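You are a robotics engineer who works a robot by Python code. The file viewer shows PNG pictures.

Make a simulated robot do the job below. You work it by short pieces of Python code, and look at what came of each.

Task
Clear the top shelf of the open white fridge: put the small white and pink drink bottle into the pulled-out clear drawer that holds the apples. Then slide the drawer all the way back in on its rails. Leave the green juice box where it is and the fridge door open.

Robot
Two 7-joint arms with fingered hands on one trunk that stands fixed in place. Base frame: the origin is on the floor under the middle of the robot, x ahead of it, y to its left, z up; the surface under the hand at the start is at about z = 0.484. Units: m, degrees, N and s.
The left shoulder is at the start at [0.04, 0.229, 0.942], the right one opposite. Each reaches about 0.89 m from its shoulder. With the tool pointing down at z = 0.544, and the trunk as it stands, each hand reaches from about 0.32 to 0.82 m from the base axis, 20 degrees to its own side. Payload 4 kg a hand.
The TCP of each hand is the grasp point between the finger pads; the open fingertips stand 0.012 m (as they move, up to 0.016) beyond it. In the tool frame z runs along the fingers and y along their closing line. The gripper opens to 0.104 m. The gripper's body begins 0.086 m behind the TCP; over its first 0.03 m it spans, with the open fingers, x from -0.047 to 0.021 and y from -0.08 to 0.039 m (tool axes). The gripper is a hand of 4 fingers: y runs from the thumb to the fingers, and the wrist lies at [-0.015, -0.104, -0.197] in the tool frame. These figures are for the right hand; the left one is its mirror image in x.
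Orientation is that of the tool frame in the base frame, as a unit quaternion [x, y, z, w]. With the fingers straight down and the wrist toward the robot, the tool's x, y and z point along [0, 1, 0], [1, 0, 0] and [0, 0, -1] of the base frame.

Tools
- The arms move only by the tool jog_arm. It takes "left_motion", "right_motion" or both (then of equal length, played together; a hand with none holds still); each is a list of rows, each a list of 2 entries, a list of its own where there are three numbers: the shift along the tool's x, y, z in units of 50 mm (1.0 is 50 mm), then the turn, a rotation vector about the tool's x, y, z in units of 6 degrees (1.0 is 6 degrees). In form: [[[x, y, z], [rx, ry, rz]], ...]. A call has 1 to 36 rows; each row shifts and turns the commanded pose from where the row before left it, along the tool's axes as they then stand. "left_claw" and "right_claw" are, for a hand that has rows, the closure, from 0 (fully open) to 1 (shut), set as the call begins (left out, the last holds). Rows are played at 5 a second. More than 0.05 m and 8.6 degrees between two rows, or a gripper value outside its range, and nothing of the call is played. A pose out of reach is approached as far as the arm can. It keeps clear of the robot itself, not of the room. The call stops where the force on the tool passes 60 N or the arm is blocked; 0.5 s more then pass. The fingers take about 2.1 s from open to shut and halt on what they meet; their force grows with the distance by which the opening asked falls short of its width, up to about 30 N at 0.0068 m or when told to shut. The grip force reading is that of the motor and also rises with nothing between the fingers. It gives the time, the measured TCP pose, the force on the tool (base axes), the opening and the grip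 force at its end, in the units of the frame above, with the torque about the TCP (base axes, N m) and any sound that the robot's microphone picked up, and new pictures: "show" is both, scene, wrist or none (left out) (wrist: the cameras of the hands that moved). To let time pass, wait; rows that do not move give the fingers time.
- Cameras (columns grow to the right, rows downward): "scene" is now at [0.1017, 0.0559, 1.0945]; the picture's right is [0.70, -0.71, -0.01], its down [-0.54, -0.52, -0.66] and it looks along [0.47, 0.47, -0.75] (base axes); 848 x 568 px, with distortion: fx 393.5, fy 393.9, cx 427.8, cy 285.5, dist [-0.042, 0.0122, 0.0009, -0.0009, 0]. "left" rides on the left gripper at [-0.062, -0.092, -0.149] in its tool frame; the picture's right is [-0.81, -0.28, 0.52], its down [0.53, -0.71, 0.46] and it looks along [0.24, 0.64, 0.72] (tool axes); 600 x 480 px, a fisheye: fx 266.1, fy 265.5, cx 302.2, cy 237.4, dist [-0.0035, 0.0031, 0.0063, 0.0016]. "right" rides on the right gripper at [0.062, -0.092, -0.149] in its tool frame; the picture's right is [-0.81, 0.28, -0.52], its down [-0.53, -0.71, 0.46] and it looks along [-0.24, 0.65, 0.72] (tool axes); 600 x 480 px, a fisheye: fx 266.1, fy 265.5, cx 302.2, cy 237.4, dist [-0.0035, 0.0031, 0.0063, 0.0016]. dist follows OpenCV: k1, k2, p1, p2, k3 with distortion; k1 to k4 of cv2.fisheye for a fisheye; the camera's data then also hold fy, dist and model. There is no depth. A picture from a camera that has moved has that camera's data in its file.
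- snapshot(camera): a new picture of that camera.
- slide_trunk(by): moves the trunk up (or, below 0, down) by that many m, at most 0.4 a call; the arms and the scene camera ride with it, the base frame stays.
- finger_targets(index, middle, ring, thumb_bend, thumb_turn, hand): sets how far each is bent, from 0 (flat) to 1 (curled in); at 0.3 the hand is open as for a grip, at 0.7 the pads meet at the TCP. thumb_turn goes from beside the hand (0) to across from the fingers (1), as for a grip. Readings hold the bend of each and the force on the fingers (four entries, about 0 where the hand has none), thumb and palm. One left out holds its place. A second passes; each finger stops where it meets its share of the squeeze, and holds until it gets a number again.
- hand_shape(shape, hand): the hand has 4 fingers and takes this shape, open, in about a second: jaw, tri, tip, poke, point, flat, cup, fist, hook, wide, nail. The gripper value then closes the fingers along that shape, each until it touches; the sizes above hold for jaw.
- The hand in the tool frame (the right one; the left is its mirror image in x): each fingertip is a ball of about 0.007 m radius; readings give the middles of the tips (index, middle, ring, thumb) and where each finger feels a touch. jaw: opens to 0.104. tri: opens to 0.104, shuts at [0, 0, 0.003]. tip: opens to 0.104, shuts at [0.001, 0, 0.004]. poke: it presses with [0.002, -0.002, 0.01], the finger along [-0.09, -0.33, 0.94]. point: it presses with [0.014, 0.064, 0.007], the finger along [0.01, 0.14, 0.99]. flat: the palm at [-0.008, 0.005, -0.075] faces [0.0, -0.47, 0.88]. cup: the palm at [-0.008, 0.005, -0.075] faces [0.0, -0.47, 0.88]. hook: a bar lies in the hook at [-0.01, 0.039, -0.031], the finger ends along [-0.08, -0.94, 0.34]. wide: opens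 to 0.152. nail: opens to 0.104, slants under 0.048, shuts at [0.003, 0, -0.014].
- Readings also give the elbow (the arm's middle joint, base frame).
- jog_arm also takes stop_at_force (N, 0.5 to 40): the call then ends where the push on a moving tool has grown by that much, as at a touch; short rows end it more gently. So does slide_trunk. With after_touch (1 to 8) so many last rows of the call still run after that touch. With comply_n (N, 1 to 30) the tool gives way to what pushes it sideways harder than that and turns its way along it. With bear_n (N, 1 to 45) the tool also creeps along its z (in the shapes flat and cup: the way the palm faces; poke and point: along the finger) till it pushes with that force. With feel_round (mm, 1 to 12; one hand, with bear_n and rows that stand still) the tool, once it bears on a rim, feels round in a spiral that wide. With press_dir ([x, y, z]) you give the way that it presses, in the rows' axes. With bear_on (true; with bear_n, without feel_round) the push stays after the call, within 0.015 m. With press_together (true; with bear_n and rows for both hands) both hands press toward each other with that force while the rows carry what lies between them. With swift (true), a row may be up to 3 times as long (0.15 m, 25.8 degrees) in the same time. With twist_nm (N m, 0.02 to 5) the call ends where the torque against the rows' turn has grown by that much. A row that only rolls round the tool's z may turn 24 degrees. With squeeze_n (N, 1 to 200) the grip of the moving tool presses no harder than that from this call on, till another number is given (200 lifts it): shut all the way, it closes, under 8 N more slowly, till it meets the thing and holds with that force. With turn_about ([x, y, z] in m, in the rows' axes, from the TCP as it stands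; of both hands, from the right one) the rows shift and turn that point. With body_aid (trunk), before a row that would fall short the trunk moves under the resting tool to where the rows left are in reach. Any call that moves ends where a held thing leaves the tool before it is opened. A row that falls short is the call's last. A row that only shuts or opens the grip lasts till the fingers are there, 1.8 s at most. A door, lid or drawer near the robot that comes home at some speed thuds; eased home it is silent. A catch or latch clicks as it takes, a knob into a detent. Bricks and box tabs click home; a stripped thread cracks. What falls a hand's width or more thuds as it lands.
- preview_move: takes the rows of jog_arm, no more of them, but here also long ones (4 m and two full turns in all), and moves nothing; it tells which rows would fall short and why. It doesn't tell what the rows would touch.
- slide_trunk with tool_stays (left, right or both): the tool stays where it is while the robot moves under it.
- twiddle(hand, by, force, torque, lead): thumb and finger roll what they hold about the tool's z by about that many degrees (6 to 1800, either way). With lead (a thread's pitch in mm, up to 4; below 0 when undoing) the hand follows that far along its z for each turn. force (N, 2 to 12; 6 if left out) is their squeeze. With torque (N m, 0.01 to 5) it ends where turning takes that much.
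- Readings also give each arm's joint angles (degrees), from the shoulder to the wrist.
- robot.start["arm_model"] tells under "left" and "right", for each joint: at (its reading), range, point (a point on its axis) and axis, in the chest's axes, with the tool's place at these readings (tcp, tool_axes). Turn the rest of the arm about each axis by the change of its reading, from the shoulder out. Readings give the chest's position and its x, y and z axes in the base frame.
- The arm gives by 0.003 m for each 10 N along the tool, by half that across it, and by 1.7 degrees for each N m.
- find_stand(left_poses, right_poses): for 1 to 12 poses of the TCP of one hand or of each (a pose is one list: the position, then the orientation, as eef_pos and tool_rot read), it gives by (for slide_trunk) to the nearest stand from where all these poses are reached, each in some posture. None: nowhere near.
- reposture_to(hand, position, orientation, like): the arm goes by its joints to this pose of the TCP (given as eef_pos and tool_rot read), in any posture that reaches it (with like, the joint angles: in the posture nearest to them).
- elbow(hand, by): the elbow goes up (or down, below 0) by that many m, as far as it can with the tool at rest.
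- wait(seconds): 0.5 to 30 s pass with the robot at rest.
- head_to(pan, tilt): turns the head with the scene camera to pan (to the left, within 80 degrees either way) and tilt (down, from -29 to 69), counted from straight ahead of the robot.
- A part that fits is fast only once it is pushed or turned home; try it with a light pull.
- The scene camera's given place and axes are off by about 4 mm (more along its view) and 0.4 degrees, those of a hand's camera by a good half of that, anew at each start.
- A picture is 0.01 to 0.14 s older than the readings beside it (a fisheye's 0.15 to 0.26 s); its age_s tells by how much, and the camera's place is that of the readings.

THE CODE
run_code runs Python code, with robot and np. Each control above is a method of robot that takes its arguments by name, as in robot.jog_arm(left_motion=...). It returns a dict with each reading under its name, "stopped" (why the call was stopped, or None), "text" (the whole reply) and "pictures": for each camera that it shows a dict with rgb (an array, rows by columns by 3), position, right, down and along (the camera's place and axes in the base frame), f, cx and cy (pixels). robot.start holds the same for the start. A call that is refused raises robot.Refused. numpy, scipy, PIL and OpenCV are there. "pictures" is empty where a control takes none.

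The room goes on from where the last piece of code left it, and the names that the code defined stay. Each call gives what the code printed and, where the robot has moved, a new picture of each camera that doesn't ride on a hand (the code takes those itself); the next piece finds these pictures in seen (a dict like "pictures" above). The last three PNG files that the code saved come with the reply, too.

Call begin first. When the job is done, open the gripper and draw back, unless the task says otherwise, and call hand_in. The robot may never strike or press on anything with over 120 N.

Request:
begin()

```text
The code runs in /workdir/runs/start0.
t: 0.0
left_eef_pos: [0.4472, 0.458, 0.9108]
left_tool_rot: [0.708, 0.706, 0.0, -0.002]
left_force: [0.1, -0.2, 0.6]
left_torque: [0.01, -0.04, -0.01]
left_gripper_width: 0.1036
left_grip_force: 0.1
left_shape: jaw
left_bend: [0.3, 0.3, 0.3, 0.3, 0.97]
left_finger forces: [0.0, 0.1, 0.1, 0.1, 0.1, 0.0]
left_fingertips: [[-0.0061, 0.0575, 0.0034], [0.0113, 0.0589, 0.0037], [0.0281, 0.0596, 0.0], [0.0004, -0.0591, 0.0026]]
left_joint angles: [40.4, 83.6, -5.1, 113.2, 83.2, -90.5, 23.3]
left_elbow: [0.0893, 0.5697, 0.9335]
right_eef_pos: [0.5603, 0.0414, 0.7227]
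right_tool_rot: [0.707, 0.707, -0.001, 0.0]
right_force: [-0.1, 0.3, 0.4]
right_torque: [0.0, -0.01, 0.03]
right_gripper_width: 0.1035
right_grip_force: 0.0
right_shape: jaw
right_bend: [0.3, 0.3, 0.3, 0.3, 0.97]
right_finger forces: [0.0, 0.0, 0.0, 0.0, 0.0, 0.1]
right_fingertips: [[0.0052, 0.0579, 0.0034], [-0.0116, 0.0597, 0.0041], [-0.0281, 0.0594, -0.0008], [-0.0009, -0.0582, 0.0018]]
right_joint angles: [97.7, 13.5, -101.5, 98.8, -122.5, 77.9, -88.2]
right_elbow: [0.3773, -0.2801, 0.9823]
trunk travel left (down, up): [-0.147, 0.36]
chest position: [0.012, 0.0007, 0.9415]
chest axes: [[0.9999, 0.0004, -0.0135], [-0.0004, 1.0, 0.0], [0.0135, 0.0, 0.9999]]
head pan, tilt: [44.4, 47.8]
at 0 s; pictures: scene
```

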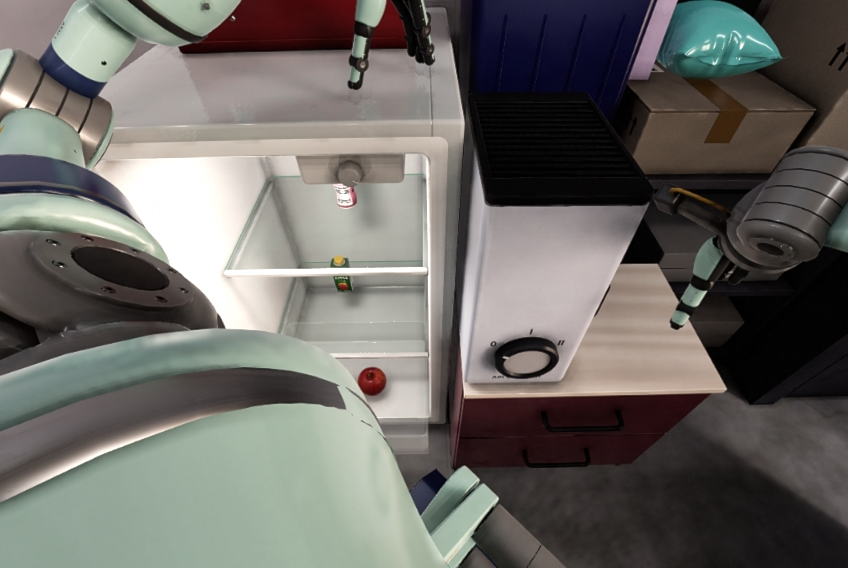

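```python
import numpy as np, cv2, json
from PIL import Image
from scipy.spatial.transform import Rotation as R
print({k:(type(v)) for k,v in robot.start.items()})
print(robot.start["arm_model"])
print(robot.start['text'])
for c in ['left','right','scene']:
    r=robot.snapshot(camera=c)
    print(r.keys())
    p=r['pictures'][c]
    print({k:v for k,v in p.items() if k!='rgb'})
    Image.fromarray(p['rgb']).save(f'{c}.png')
import os; print(os.getcwd())
```

```text
{'stopped': <class 'NoneType'>, 'text': <class 'str'>, 't': <class 'float'>, 'left_eef_pos': <class 'list'>, 'left_tool_rot': <class 'list'>, 'left_force': <class 'list'>, 'left_torque': <class 'list'>, 'left_gripper_width': <class 'float'>, 'left_grip_force': <class 'float'>, 'left_shape': <class 'str'>, 'left_bend': <class 'list'>, 'left_finger forces': <class 'list'>, 'left_fingertips': <class 'list'>, 'left_joint angles': <class 'list'>, 'left_elbow': <class 'list'>, 'right_eef_pos': <class 'list'>, 'right_tool_rot': <class 'list'>, 'right_force': <class 'list'>, 'right_torque': <class 'list'>, 'right_gripper_width': <class 'float'>, 'right_grip_force': <class 'float'>, 'right_shape': <class 'str'>, 'right_bend': <class 'list'>, 'right_finger forces': <class 'list'>, 'right_fingertips': <class 'list'>, 'right_joint angles': <class 'list'>, 'right_elbow': <class 'list'>, 'trunk travel left (down, up)': <class 'list'>, 'chest position': <class 'list'>, 'chest axes': <class 'list'>, 'head pan, tilt': <class 'list'>, 'pictures': <class 'dict'>, 'arm_model': <class 'dict'>}
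{'left': {'at': [40.37, 83.59, -5.07, 113.16, 83.18, -90.47, 23.25], 'range': [[-66.0, 170.0], [-23.0, 147.0], [-147.0, 147.0], [2.0, 144.0], [-164.0, 164.0], [-115.0, 115.0], [-172.0, 172.0]], 'point': [[0.0273, 0.1579, 0.0007], [0.0273, 0.2289, 0.0007], [0.0349, 0.3316, -0.008], [0.0772, 0.5709, -0.0103], [0.161, 0.5582, 0.0524], [0.3141, 0.4724, 0.1757], [0.3482, 0.4725, 0.1326]], 'axis': [[0.0, -1.0, 0.0], [0.753, 0.0, 0.658], [-0.0735, -0.9937, 0.084], [0.5848, -0.1112, -0.8035], [-0.7138, 0.4, -0.5748], [-0.3131, -0.9165, -0.2489], [-0.6206, -0.0009, 0.7841]], 'slides': [False, False, False, False, False, False, False], 'tcp': [0.4231, 0.4578, -0.019], 'tool_axes': [[0.0039, 1.0, 0.0043], [0.9997, -0.004, 0.0237], [0.0237, 0.0042, -0.9997]]}, 'right': {'at': [97.68, 13.48, -101.47, 98.77, -122.52, 77.92, -88.16], 'range': [[-66.0, 170.0], [-23.0, 147.0], [-147.0, 147.0], [2.0, 144.0], [-164.0, 164.0], [-115.0, 115.0], [-172.0, 172.0]], 'point': [[0.0273, -0.158, 0.0007], [0.0273, -0.2289, 0.0007], [0.1267, -0.253, 0.0155], [0.3664, -0.2803, 0.045], [0.4072, -0.1842, 0.03], [0.4298, 0.0255, -0.0092], [0.4641, 0.0255, -0.0522]], 'axis': [[0.0, -1.0, 0.0], [0.1469, 0.0, -0.9891], [0.9619, -0.2332, 0.1429], [-0.0982, 0.1933, 0.9762], [0.1056, 0.9774, -0.1829], [-0.7816, -0.0322, -0.623], [0.6233, 0.0005, -0.782]], 'slides': [False, False, False, False, False, False, False], 'tcp': [0.5396, 0.0406, -0.2035], 'tool_axes': [[-0.0004, 1.0, 0.0003], [0.9996, 0.0004, 0.0271], [0.0271, 0.0003, -0.9996]]}}
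t: 0.0
left_eef_pos: [0.4472, 0.458, 0.9108]
left_tool_rot: [0.708, 0.706, 0.0, -0.002]
left_force: [0.1, -0.2, 0.6]
left_torque: [0.01, -0.04, -0.01]
left_gripper_width: 0.1036
left_grip_force: 0.1
left_shape: jaw
left_bend: [0.3, 0.3, 0.3, 0.3, 0.97]
left_finger forces: [0.0, 0.1, 0.1, 0.1, 0.1, 0.0]
left_fingertips: [[-0.0061, 0.0575, 0.0034], [0.0113, 0.0589, 0.0037], [0.0281, 0.0596, 0.0], [0.0004, -0.0591, 0.0026]]
left_joint angles: [40.4, 83.6, -5.1, 113.2, 83.2, -90.5, 23.3]
left_elbow: [0.0893, 0.5697, 0.9335]
right_eef_pos: [0.5603, 0.0414, 0.7227]
right_tool_rot: [0.707, 0.707, -0.001, 0.0]
right_force: [-0.1, 0.3, 0.4]
right_torque: [0.0, -0.01, 0.03]
right_gripper_width: 0.1035
right_grip_force: 0.0
right_shape: jaw
right_bend: [0.3, 0.3, 0.3, 0.3, 0.97]
right_finger forces: [0.0, 0.0, 0.0, 0.0, 0.0, 0.1]
right_fingertips: [[0.0052, 0.0579, 0.0034], [-0.0116, 0.0597, 0.0041], [-0.0281, 0.0594, -0.0008], [-0.0009, -0.0582, 0.0018]]
right_joint angles: [97.7, 13.5, -101.5, 98.8, -122.5, 77.9, -88.2]
right_elbow: [0.3773, -0.2801, 0.9823]
trunk travel left (down, up): [-0.147, 0.36]
chest position: [0.012, 0.0007, 0.9415]
chest axes: [[0.9999, 0.0004, -0.0135], [-0.0004, 1.0, 0.0], [0.0135, 0.0, 0.9999]]
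head pan, tilt: [44.4, 47.8]
dict_keys(['stopped', 'text', 'taken', 'pictures'])
{'position': array([0.3562, 0.3965, 1.0596]), 'right': array([-0.2789, -0.8077, -0.5195]), 'down': array([-0.7135,  0.5363, -0.4509]), 'along': array([ 0.6428,  0.2449, -0.7259]), 'f': 266.1, 'cx': 302.2, 'cy': 237.4, 'fy': 265.5, 'dist': array([-0.0035,  0.0031,  0.0063,  0.0016]), 'model': 'fisheye', 'age_s': 0.193}
dict_keys(['stopped', 'text', 'taken', 'pictures'])
{'position': array([0.4678, 0.1022, 0.8724]), 'right': array([ 0.2749, -0.8097,  0.5186]), 'down': array([-0.7125, -0.5336, -0.4555]), 'along': array([ 0.6456, -0.2443, -0.7236]), 'f': 266.1, 'cx': 302.2, 'cy': 237.4, 'fy': 265.5, 'dist': array([-0.0035,  0.0031,  0.0063,  0.0016]), 'model': 'fisheye', 'age_s': 0.159}
dict_keys(['stopped', 'text', 'taken', 'pictures'])
{'position': array([0.1017, 0.0559, 1.0945]), 'right': array([ 0.7003, -0.7138, -0.0094]), 'down': array([-0.5382, -0.5192, -0.6639]), 'along': array([ 0.469 ,  0.47  , -0.7477]), 'f': 393.5, 'cx': 427.8, 'cy': 285.5, 'fy': 393.9, 'dist': array([-0.042 ,  0.0122,  0.0009, -0.0009,  0.    ]), 'model': 'radial', 'age_s': 0.045}
/workdir/runs/start0
at 0 s; pictures: left.png, right.png, scene.png
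```

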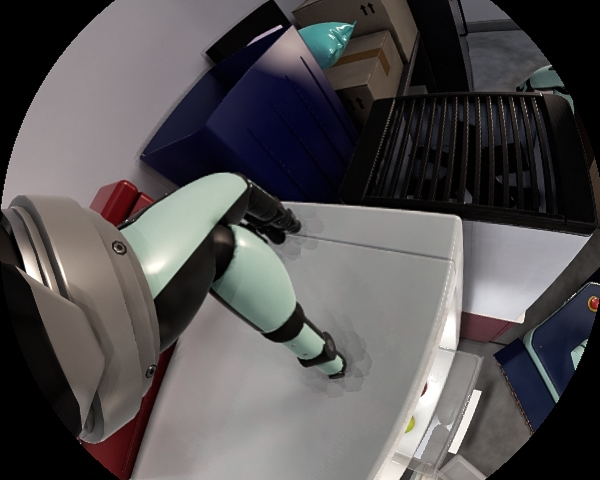

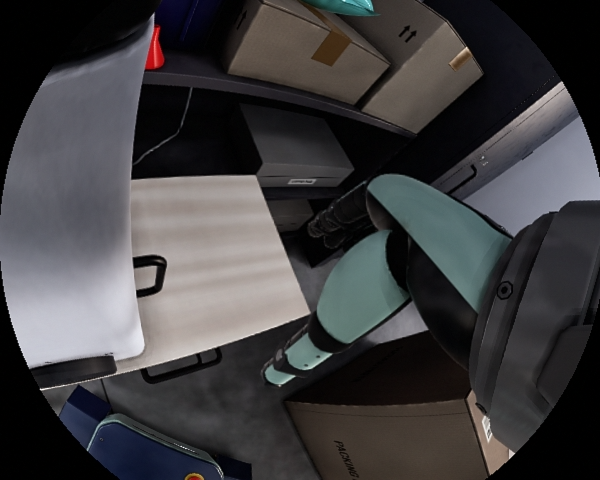

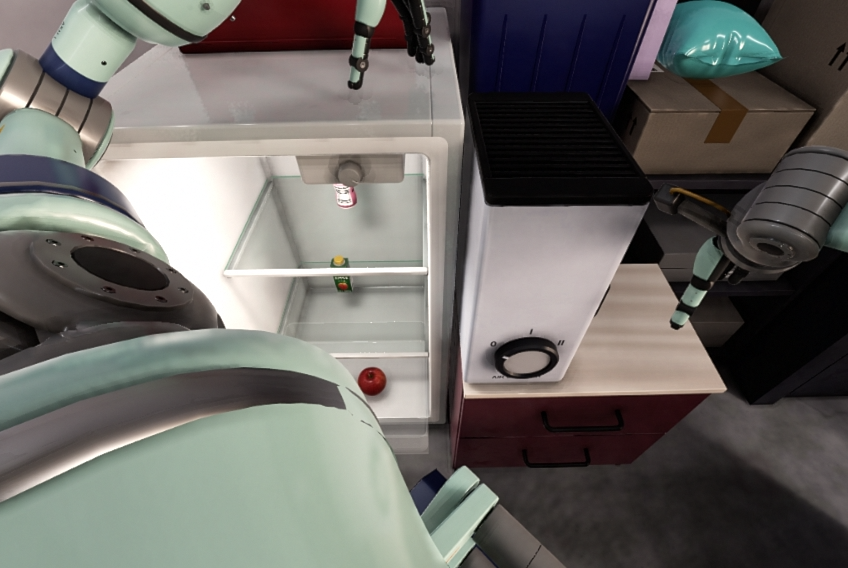

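```python
import pickle
PICS={}
def keep(name,p,scale=1):
    PICS[name]=p
    im=Image.fromarray(p['rgb'])
    if scale!=1: im=im.resize((int(im.width*scale),int(im.height*scale)),Image.LANCZOS)
    im.save(name+'.png')
    return p
def snap(cam,name,scale=1):
    return keep(name,robot.snapshot(camera=cam)['pictures'][cam],scale)
def Kof(p): return np.array([[p['f'],0,p['cx']],[0,p.get('fy',p['f']),p['cy']],[0,0,1.]])
def Rof(p): return np.array([p['right'],p['down'],p['along']]).T
def ray(p,u,v):
    if isinstance(p,str): p=PICS[p]
    pt=np.array([[[u,v]]],float)
    if p.get('model')=='fisheye':
        x=(u-p['cx'])/p['f']; y=(v-p['cy'])/p['fy']; td=np.hypot(x,y); k=p['dist']; th=td
        for _ in range(30):
            th-= (th*(1+k[0]*th**2+k[1]*th**4+k[2]*th**6+k[3]*th**8)-td)/(1+3*k[0]*th**2+5*k[1]*th**4+7*k[2]*th**6+9*k[3]*th**8)
        d=np.array([np.sin(th)*x/max(td,1e-9),np.sin(th)*y/max(td,1e-9),np.cos(th)])
    else:
        n=cv2.undistortPoints(pt,Kof(p),np.array(p['dist'],float))[0,0]; d=np.array([n[0],n[1],1.])
    d=Rof(p)@d
    return np.array(p['position'],float),d/np.linalg.norm(d)
def proj(p,X):
    if isinstance(p,str): p=PICS[p]
    X=np.atleast_2d(np.array(X,float)); c=(X-p['position'])@Rof(p)
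    if p.get('model')=='fisheye':
        r=np.hypot(c[:,0],c[:,1]); th=np.arctan2(r,c[:,2]); k=p['dist']
        td=th*(1+k[0]*th**2+k[1]*th**4+k[2]*th**6+k[3]*th**8)
        return np.c_[p['cx']+p['f']*td*c[:,0]/np.maximum(r,1e-9),p['cy']+p['fy']*td*c[:,1]/np.maximum(r,1e-9)]
    return cv2.projectPoints(c,np.zeros(3),np.zeros(3),Kof(p),np.array(p['dist'],float))[0][:,0]
def tri(*obs):
    A=np.zeros((3,3));b=np.zeros(3);rs=[]
    for p,u,v in obs:
        o,d=ray(p,u,v);M=np.eye(3)-np.outer(d,d);A+=M;b+=M@o;rs.append((o,M))
    X=np.linalg.solve(A,b)
    return X.round(4),[round(float(np.linalg.norm(M@(X-o))),4) for o,M in rs]
def onz(p,u,v,z):
    o,d=ray(p,u,v);return (o+d*(z-o[2])/d[2]).round(4)
def crop(name,x0,y0,x1,y1,s=4,out=None,gamma=1):
    p=PICS[name]; a=p['rgb'][y0:y1,x0:x1]
    if gamma!=1: a=(255*(a/255.)**gamma).astype(np.uint8)
    a=cv2.resize(a,None,fx=s,fy=s,interpolation=cv2.INTER_CUBIC)
    step=20 if (x1-x0)>120 else 10
    for x in range((x0//step+1)*step,x1,step):
        X=int((x-x0+.5)*s); cv2.line(a,(X,0),(X,8),(255,255,0),1); cv2.putText(a,str(x),(X-12,20),0,0.38,(255,80,0),1)
    for y in range((y0//step+1)*step,y1,step):
        Y=int((y-y0+.5)*s); cv2.line(a,(0,Y),(8,Y),(255,255,0),1); cv2.putText(a,str(y),(10,Y+4),0,0.38,(255,80,0),1)
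    Image.fromarray(a).save(out or f'crop_{name}.png')
keep('s0',robot.start['pictures']['scene'])
snap('left','l0'); snap('right','r0')
r=robot.head_to(pan=75,tilt=45); keep('s1',r['pictures']['scene'])
r=robot.head_to(pan=10,tilt=65); keep('s2',r['pictures']['scene'])
r=robot.head_to(pan=45,tilt=20); keep('s3',r['pictures']['scene'])
for n in ['s1','s2','s3']: print(PICS[n]['position'])
```

```text
[0.0663 0.0794 1.099 ]
[0.1047 0.0108 1.0731]
[0.1122 0.0666 1.1375]
at 5 s; pictures: scene, s1.png, s2.png, s3.png
```

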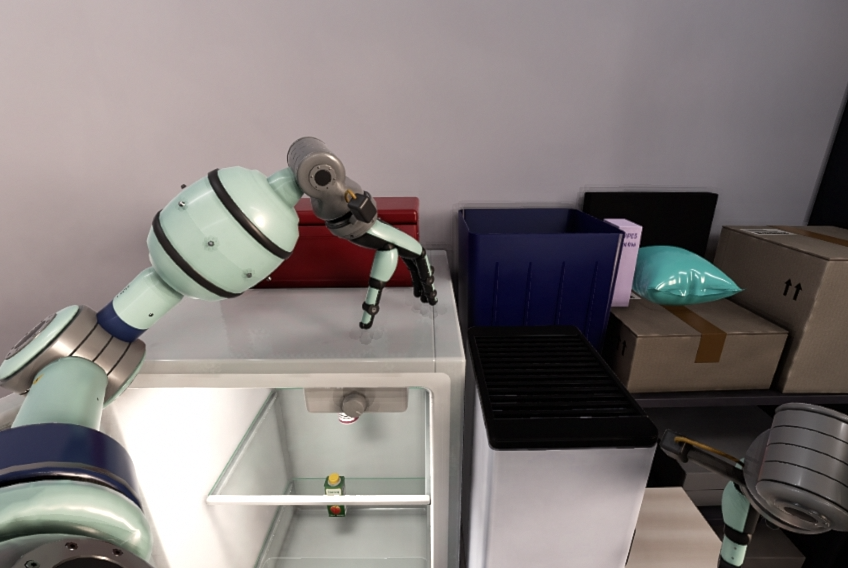

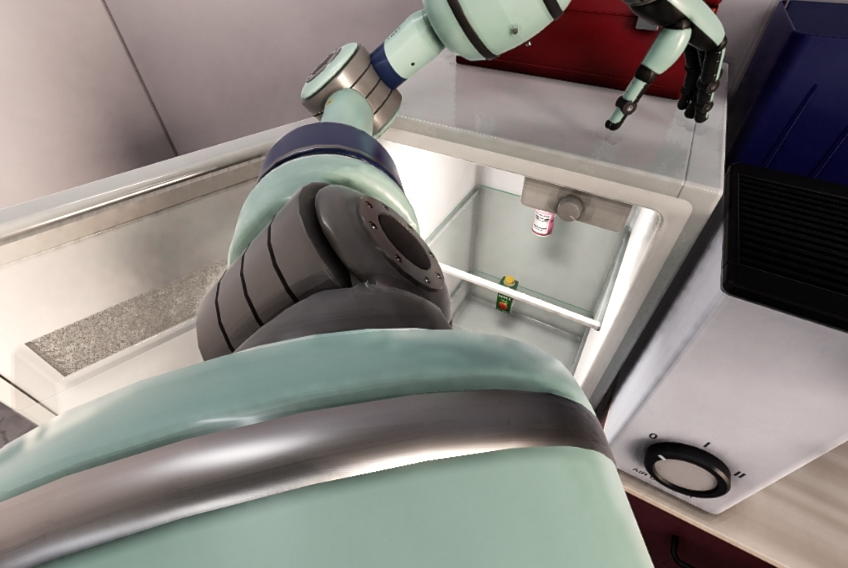

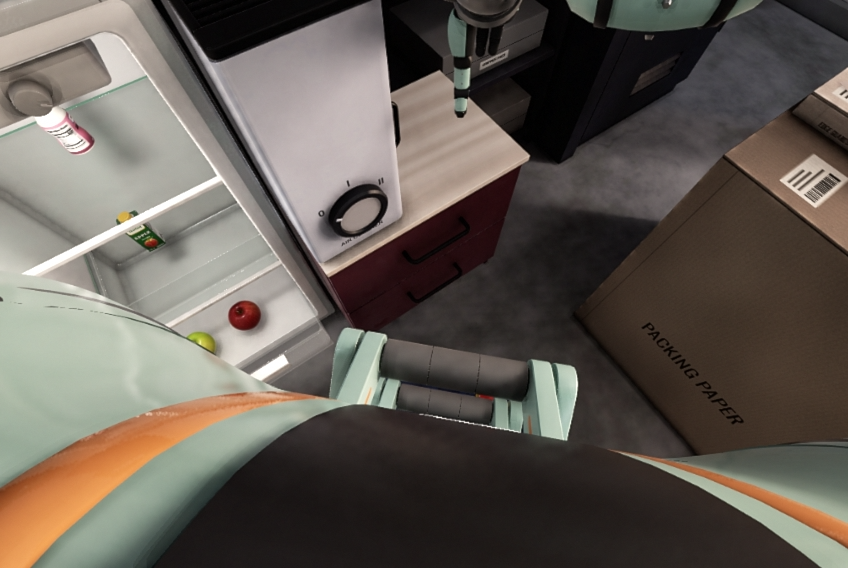

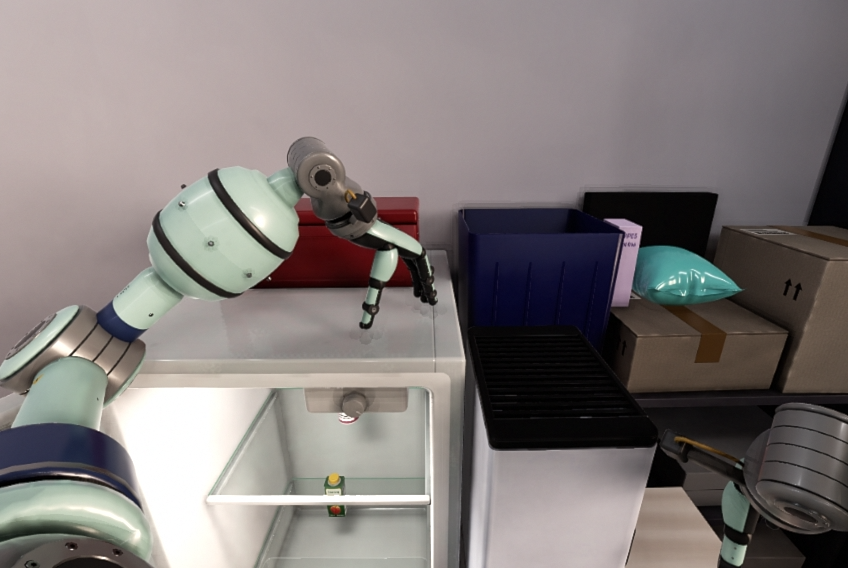

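```python
r=robot.head_to(pan=40,tilt=62); keep('s4',r['pictures']['scene'])
crop('s0',200,100,500,480,s=3)
crop('l0',340,180,600,480,s=3)
crop('s4',150,0,550,420,s=2.5)
```

```text
at 6 s; pictures: scene, crop_s0.png, crop_l0.png, crop_s4.png
```

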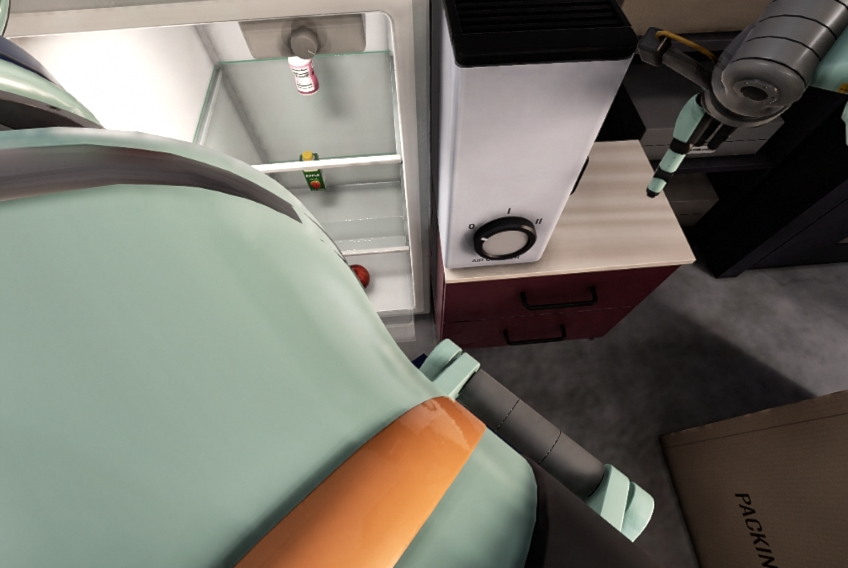

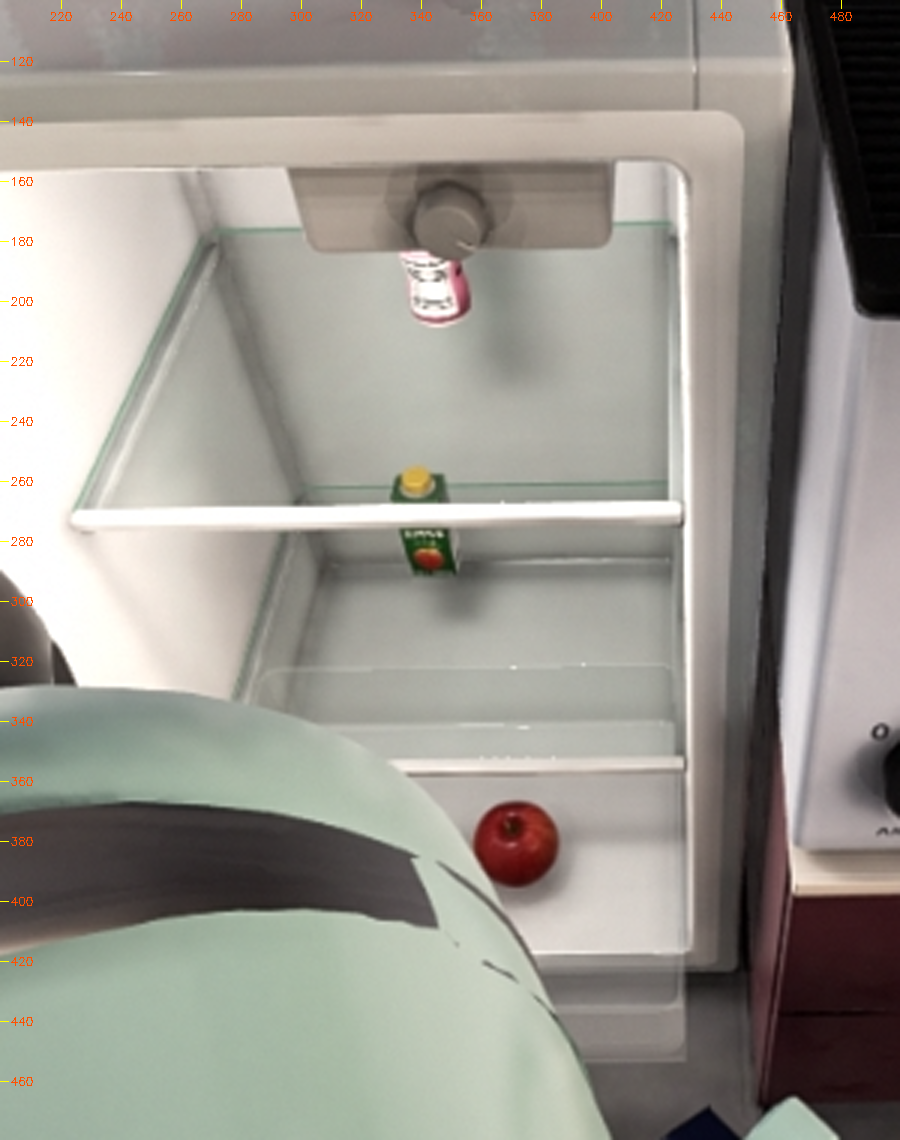

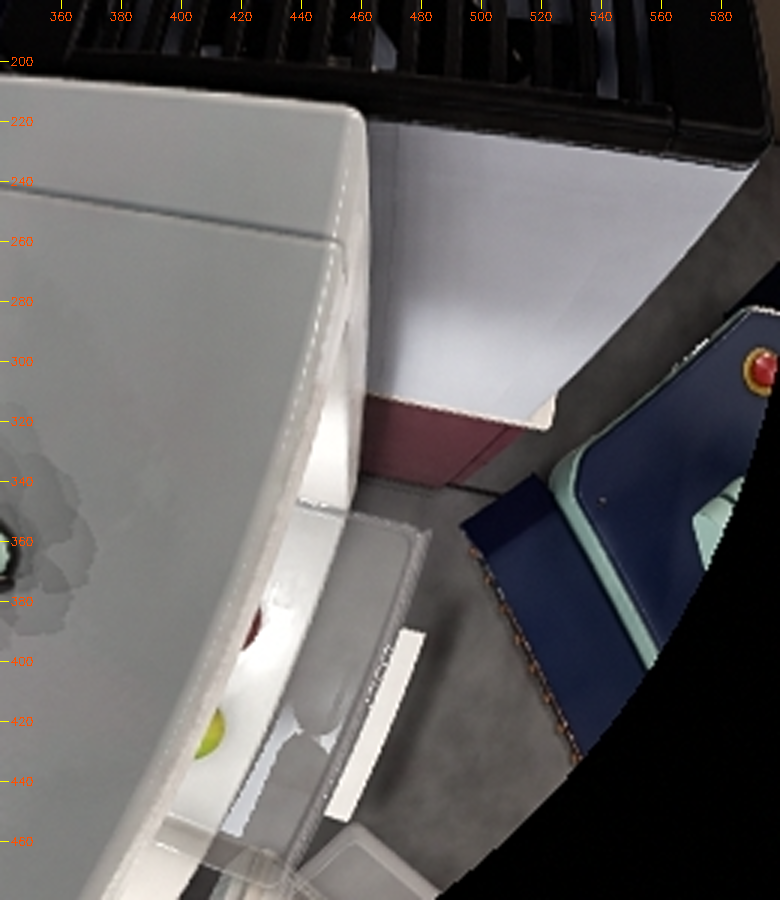

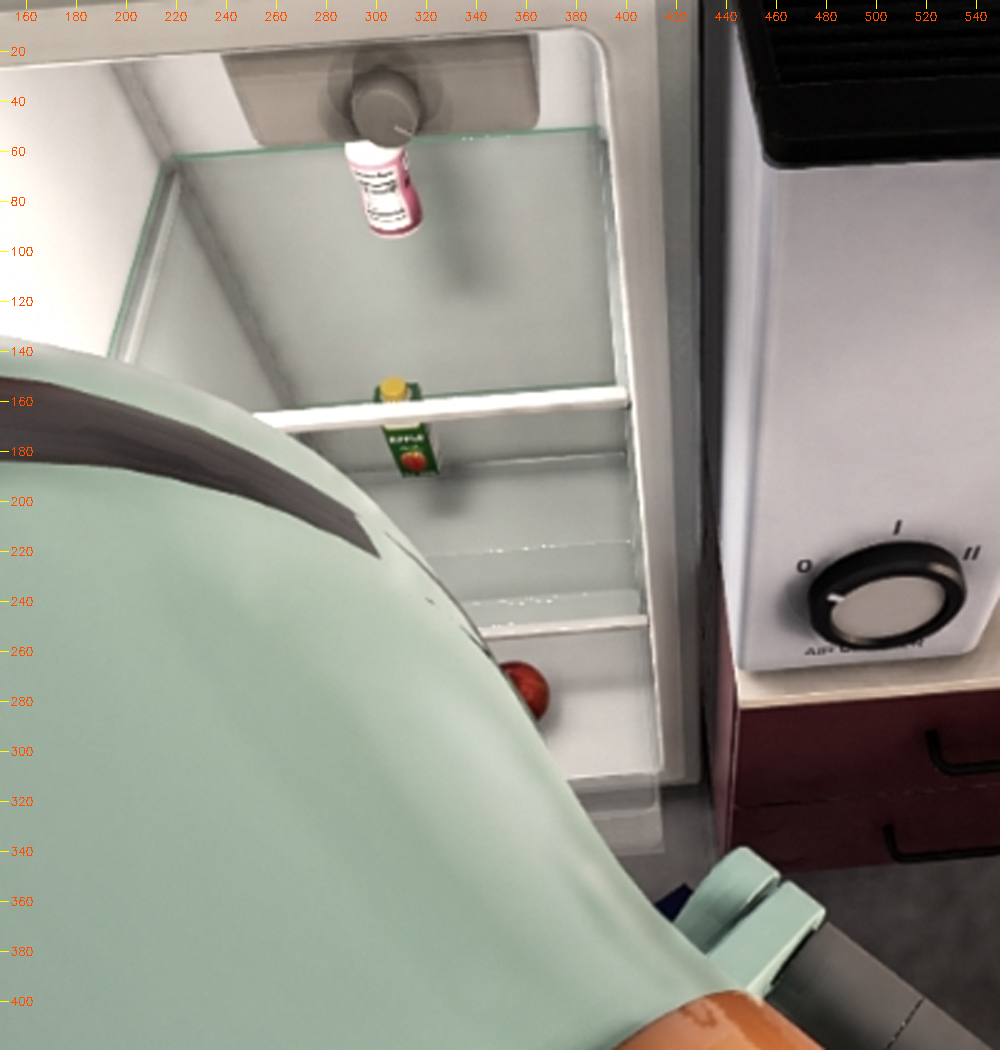

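```python
print('corner',tri(('s0',462,120),('l0',457,217)))
print('seam',tri(('s0',431,121),('l0',451,259)))
print('drawer front right top',tri(('s0',428,453),('l0',483,357)))
print('green apple',tri(('s2',201,345),('l0',405,423)))
r=robot.head_to(pan=25,tilt=50); keep('s5',r['pictures']['scene'])
r=robot.slide_trunk(by=0.15); print(r['text'])
snap('scene','s6'); snap('left','l1')
```

```text
corner (array([0.445 , 0.3395, 0.8834]), [0.0004, 0.0004])
seam (array([0.4195, 0.3632, 0.8838]), [0.0016, 0.0016])
drawer front right top (array([0.3387, 0.2952, 0.0867]), [0.0041, 0.0041])
green apple (array([0.264 , 0.6158, 0.1275]), [0.0012, 0.0012])
t: 9.7
left_eef_pos: [0.4485, 0.4586, 1.0598]
left_tool_rot: [0.709, 0.705, 0.0, -0.004]
left_force: [0.1, 0.1, 0.4]
left_torque: [0.02, 0.0, -0.02]
left_gripper_width: 0.1036
left_grip_force: 0.0
left_shape: jaw
left_bend: [0.3, 0.3, 0.3, 0.3, 0.97]
left_finger forces: [0.1, 0.0, 0.1, 0.1, 0.1, 0.0]
left_fingertips: [[-0.0061, 0.0575, 0.0034], [0.0113, 0.0589, 0.0037], [0.0281, 0.0596, 0.0], [0.0004, -0.0591, 0.0026]]
left_joint angles: [39.8, 84.3, -5.0, 113.4, 83.7, -90.0, 23.3]
left_elbow: [0.0884, 0.5681, 1.0832]
right_eef_pos: [0.5613, 0.0405, 0.8702]
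right_tool_rot: [0.706, 0.708, -0.001, 0.0]
right_force: [-0.2, -0.2, 0.2]
right_torque: [0.0, -0.01, -0.03]
right_gripper_width: 0.1035
right_grip_force: 0.1
right_shape: jaw
right_bend: [0.3, 0.3, 0.3, 0.3, 0.97]
right_finger forces: [0.0, 0.0, 0.0, 0.0, 0.0, 0.1]
right_fingertips: [[0.0052, 0.0579, 0.0034], [-0.0116, 0.0597, 0.0041], [-0.0281, 0.0594, -0.0008], [-0.0009, -0.0582, 0.0018]]
right_joint angles: [97.7, 13.6, -101.7, 99.1, -122.5, 77.9, -87.9]
right_elbow: [0.3859, -0.2821, 1.1342]
trunk travel left (down, up): [-0.297, 0.21]
chest position: [0.0145, -0.0, 1.0911]
chest axes: [[0.9999, 0.0, -0.0138], [0.0, 1.0, -0.0002], [0.0138, 0.0002, 0.9999]]
head pan, tilt: [25.1, 50.0]
at 10 s; pictures: scene, s5.png, s6.png, l1.png
```

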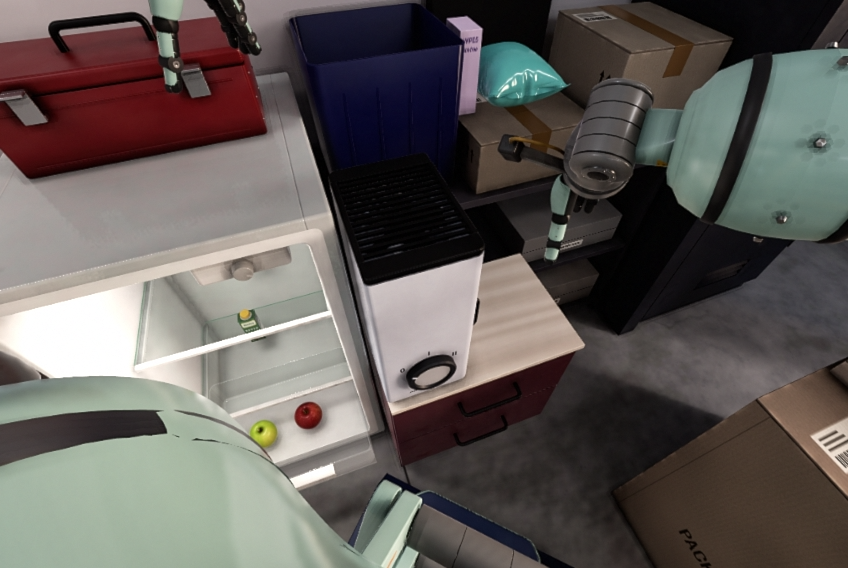

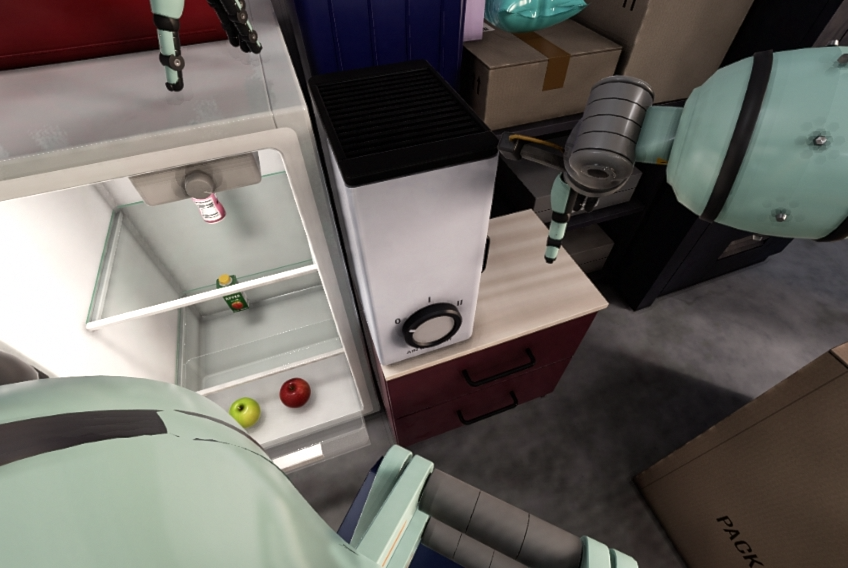

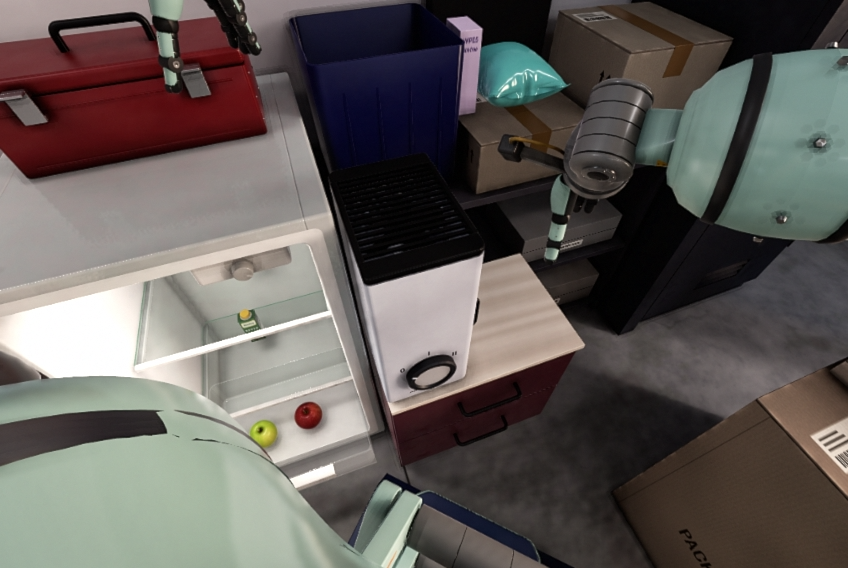

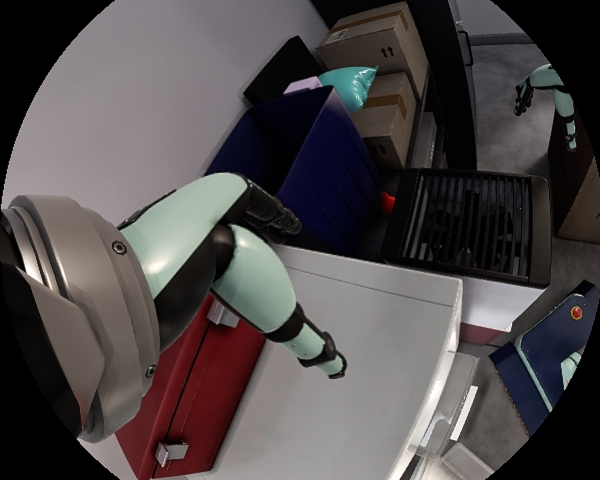

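```python
r=robot.head_to(pan=75,tilt=45); keep('s7',r['pictures']['scene'])
crop('s5',60,100,420,500,s=2.8)
crop('s6',100,190,420,520,s=3)
crop('l1',380,160,600,480,s=3.3)
```

```text
at 11 s; pictures: scene, crop_s5.png, crop_s6.png, crop_l1.png
```

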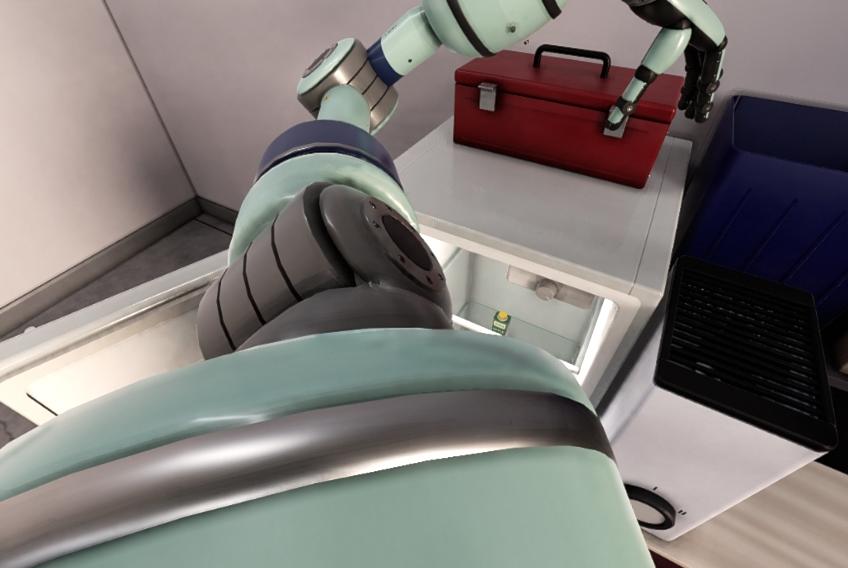

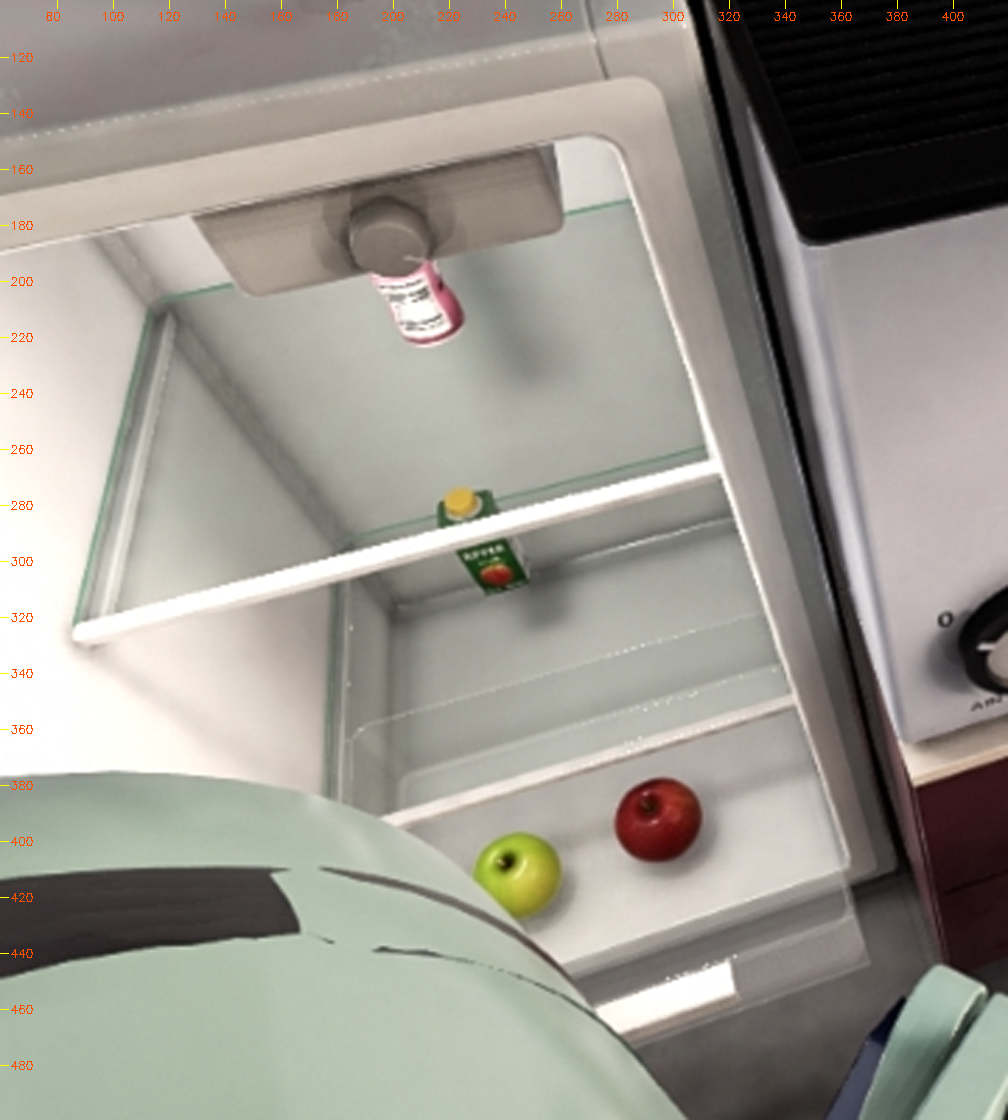

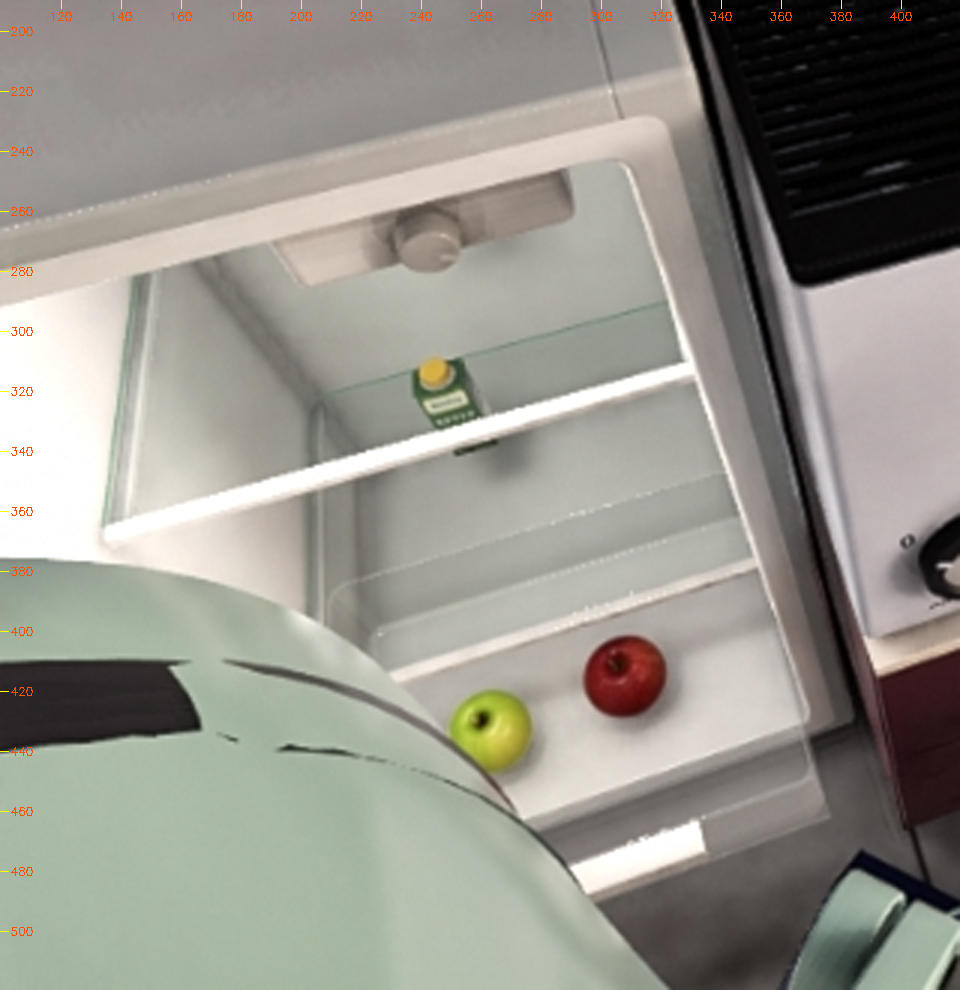

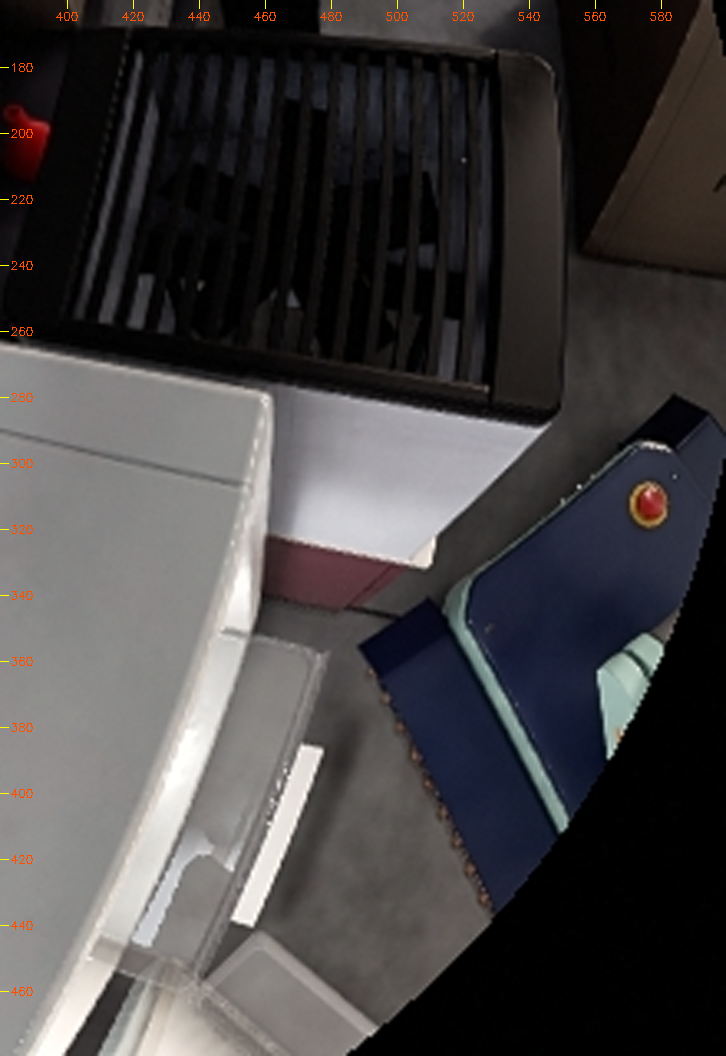

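```python
P={}
P['top seam']=tri(('s0',431,121),('l0',451,259),('s5',272,114.5),('s6',302.5,219),('l1',454,306))
P['shelf FL']=tri(('s0',224,272.5),('s5',86.5,326),('s6',135,367))
P['shelf FR']=tri(('s0',427,270),('s5',317,266),('s6',330,313))
P['shelf BL']=tri(('s0',268,176),('s5',113,208),('s4',218,62))
P['knob']=tri(('s0',350,175),('s5',200,185),('s6',243,272))
P['box BL']=tri(('s0',305,183),('s5',148,204),('s6',201,284))
P['box BR']=tri(('s0',403,181),('s5',260,181),('s6',290.5,261))
P['juicecap']=tri(('s0',338.5,259),('s5',224,278),('s6',244.5,313))
P['red']=tri(('s0',371.5,380.5),('s5',294.5,392),('s6',308,415))
P['green']=tri(('s5',244.5,412),('s6',263.5,433),('l0',405,423),('s2',201,345))
P['handle R front']=tri(('s5',322,455),('s6',335,474),('l0',481,390.5),('l1',477,386))
P['handle R back']=tri(('s5',320.5,444),('s6',333,463.5),('l0',473.5,389),('l1',471,385))
P['handle L front']=tri(('l0',455,454),('l1',455.5,440))
P['drawer FR']=tri(('s0',428,453),('s5',369.5,444),('s6',376,462),('l0',483.5,357),('l1',479,357))
P['low shelf FR']=tri(('s0',428,354),('s5',343,350),('s6',352,379))
P['bottle bottom front']=tri(('s0',346,208),('s5',211,223),('s4',307,94))
P['purifier TFL']=tri(('s5',351,186),('s6',369,285),('s0',490,205))
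P['cab FL']=tri(('s5',387,378),('s6',392,413),('s0',464,396))
for k,v in P.items(): print(k,v)
```

```text
top seam (array([0.4197, 0.3641, 0.8826]), [0.0009, 0.0025, 0.0021, 0.0033, 0.0038])
shelf FL (array([0.1983, 0.7417, 0.5222]), [0.0014, 0.0012, 0.0006])
shelf FR (array([0.475 , 0.4358, 0.5427]), [0.0033, 0.0006, 0.0034])
shelf BL (array([0.3817, 0.8134, 0.6268]), [0.0029, 0.0011, 0.0038])
knob (array([0.3428, 0.4358, 0.8159]), [0.001, 0.0015, 0.0015])
box BL (array([0.3098, 0.5016, 0.7907]), [0.0023, 0.0015, 0.001])
box BR (array([0.4054, 0.4079, 0.7893]), [0.002, 0.0011, 0.0009])
juicecap (array([0.4759, 0.779 , 0.3375]), [0.0016, 0.0011, 0.0009])
red (array([0.3506, 0.524 , 0.1485]), [0.0018, 0.0009, 0.0011])
green (array([0.2609, 0.6184, 0.1248]), [0.0034, 0.0034, 0.0045, 0.0026])
handle R front (array([0.2518, 0.3569, 0.1795]), [0.0061, 0.0054, 0.0043, 0.0072])
handle R back (array([0.2689, 0.374 , 0.1834]), [0.0043, 0.0042, 0.0033, 0.0053])
handle L front (array([0.1431, 0.4863, 0.3032]), [0.0011, 0.0011])
drawer FR (array([0.3377, 0.2966, 0.0907]), [0.0032, 0.0065, 0.0059, 0.0058, 0.0099])
low shelf FR (array([0.4475, 0.409 , 0.2963]), [0.0029, 0.0013, 0.0022])
bottle bottom front (array([0.4102, 0.5761, 0.6508]), [0.0012, 0.0021, 0.0025])
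purifier TFL (array([0.3703, 0.2362, 0.8567]), [0.0006, 0.0003, 0.0006])
cab FL (array([0.3574, 0.2283, 0.471 ]), [0.0014, 0.0009, 0.0009])
at 11 s; pictures: none, as the robot has not moved
```

```python
AM=robot.start['arm_model']
def chest(r): 
    return np.array(r['chest position']),np.array(r['chest axes']).T
def fk(hand,q,ch):
    m=AM[hand]; Rm=np.eye(3); t=np.zeros(3); pts=[];Rs=[]
    for i in range(7):
        p=np.array(m['point'][i]); a=np.array(m['axis'][i]); a=a/np.linalg.norm(a)
        pts.append(Rm@p+t)
        Ri=R.from_rotvec(a*np.radians(q[i]-m['at'][i])).as_matrix()
        t=Rm@(p-Ri@p)+t; Rm=Rm@Ri; Rs.append(Rm)
    tcp=Rm@np.array(m['tcp'])+t; Rt=Rm@np.array(m['tool_axes']).T
    c,C=ch
    return c+C@tcp,C@Rt,np.array([c+C@p for p in pts])
def state(): 
    global LAST
    LAST=robot.wait(seconds=0.5); return LAST
r=state()
for h in ['left','right']:
    p,Rt,pts=fk(h,r[h+'_joint angles'],chest(r))
    print(p,r[h+'_eef_pos'],R.from_matrix(Rt).as_quat(),r[h+'_tool_rot']);print(pts.round(3),r[h+'_elbow'])
    print('pts in tool',((pts-p)@Rt).round(3)[-3:], np.linalg.norm(np.diff(pts,axis=0),axis=1))
# fridge top front edge
for n,pp in [('s0',[(431,121),(300,124),(200,125.5),(110,128)]),('s6',[(302.5,219),(200,243),(100,265),(2,287)]),('s3',[(436,357),(300,358),(150,359)]),('s7',[(640,272),(430,212)])]:
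    print(n,[onz(n,u,v,0.883)[:2] for u,v in pp])
print('right edge',[onz('s7',u,v,0.883)[:2] for u,v in [(665,283),(692,141)]],[onz('s6',u,v,0.883)[:2] for u,v in [(331,213),(287,73)]])
print('door',tri(('s1',0,210),('s7',0,341)))
print('door top outer',[onz('s7',u,v,0.883)[:2] for u,v in [(0,342),(228,251)]],[onz('s1',u,v,0.883)[:2] for u,v in [(0,210),(300,122)]])
crop('s1',0,80,420,460,s=2.4); crop('s7',0,180,300,460,s=3)
```

```text
[0.4353     0.45703402 1.06641675] [0.4478, 0.4573, 1.0603] [0.70939774 0.70479257 0.00465717 0.00076984] [0.709, 0.706, 0.001, -0.004]
[[0.042 0.158 1.091]
 [0.042 0.229 1.091]
 [0.048 0.332 1.083]
 [0.089 0.571 1.082]
 [0.174 0.558 1.143]
 [0.329 0.472 1.263]
 [0.363 0.472 1.219]] [0.0884, 0.5681, 1.0832]
pts in tool [[ 0.1   -0.262 -0.078]
 [ 0.015 -0.104 -0.197]
 [ 0.015 -0.071 -0.153]] [0.071      0.10334765 0.24302066 0.10542686 0.2144841  0.05495795]
[0.54893253 0.03976722 0.87998023] [0.5586, 0.04, 0.8727] [0.70694188 0.7072474  0.00401244 0.00426635] [0.707, 0.707, -0.001, 0.0]
[[ 0.041 -0.158  1.091]
 [ 0.041 -0.229  1.091]
 [ 0.141 -0.253  1.105]
 [ 0.381 -0.281  1.132]
 [ 0.421 -0.185  1.116]
 [ 0.442  0.025  1.076]
 [ 0.476  0.025  1.032]] [0.3859, -0.2821, 1.1342]
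pts in tool [[-0.225 -0.125 -0.237]
 [-0.015 -0.104 -0.197]
 [-0.015 -0.071 -0.153]] [0.0709     0.10334423 0.24304443 0.10547423 0.21452606 0.05500397]
s0 [array([0.4186, 0.3643]), array([0.3101, 0.4704]), array([0.2282, 0.5564]), array([0.1516, 0.6337])]
s6 [array([0.4163, 0.3652]), array([0.3216, 0.4607]), array([0.2384, 0.5495]), array([0.1625, 0.6291])]
s3 [array([0.4193, 0.3618]), array([0.2995, 0.4817]), array([0.1636, 0.6161])]
s7 [array([0.4412, 0.3775]), array([0.2034, 0.5901])]
right edge [array([0.4602, 0.3503]), array([0.7993, 0.6919])] [array([0.4431, 0.3363]), array([0.794 , 0.6896])]
door (array([-0.2124,  0.3825,  0.9624]), [0.0397, 0.0397])
door top outer [array([-0.361,  0.478]), array([-0.1058,  0.5783])] [array([-0.2726,  0.5116]), array([0.0339, 0.6352])]
at 12 s; pictures: scene, crop_s1.png, crop_s7.png
```

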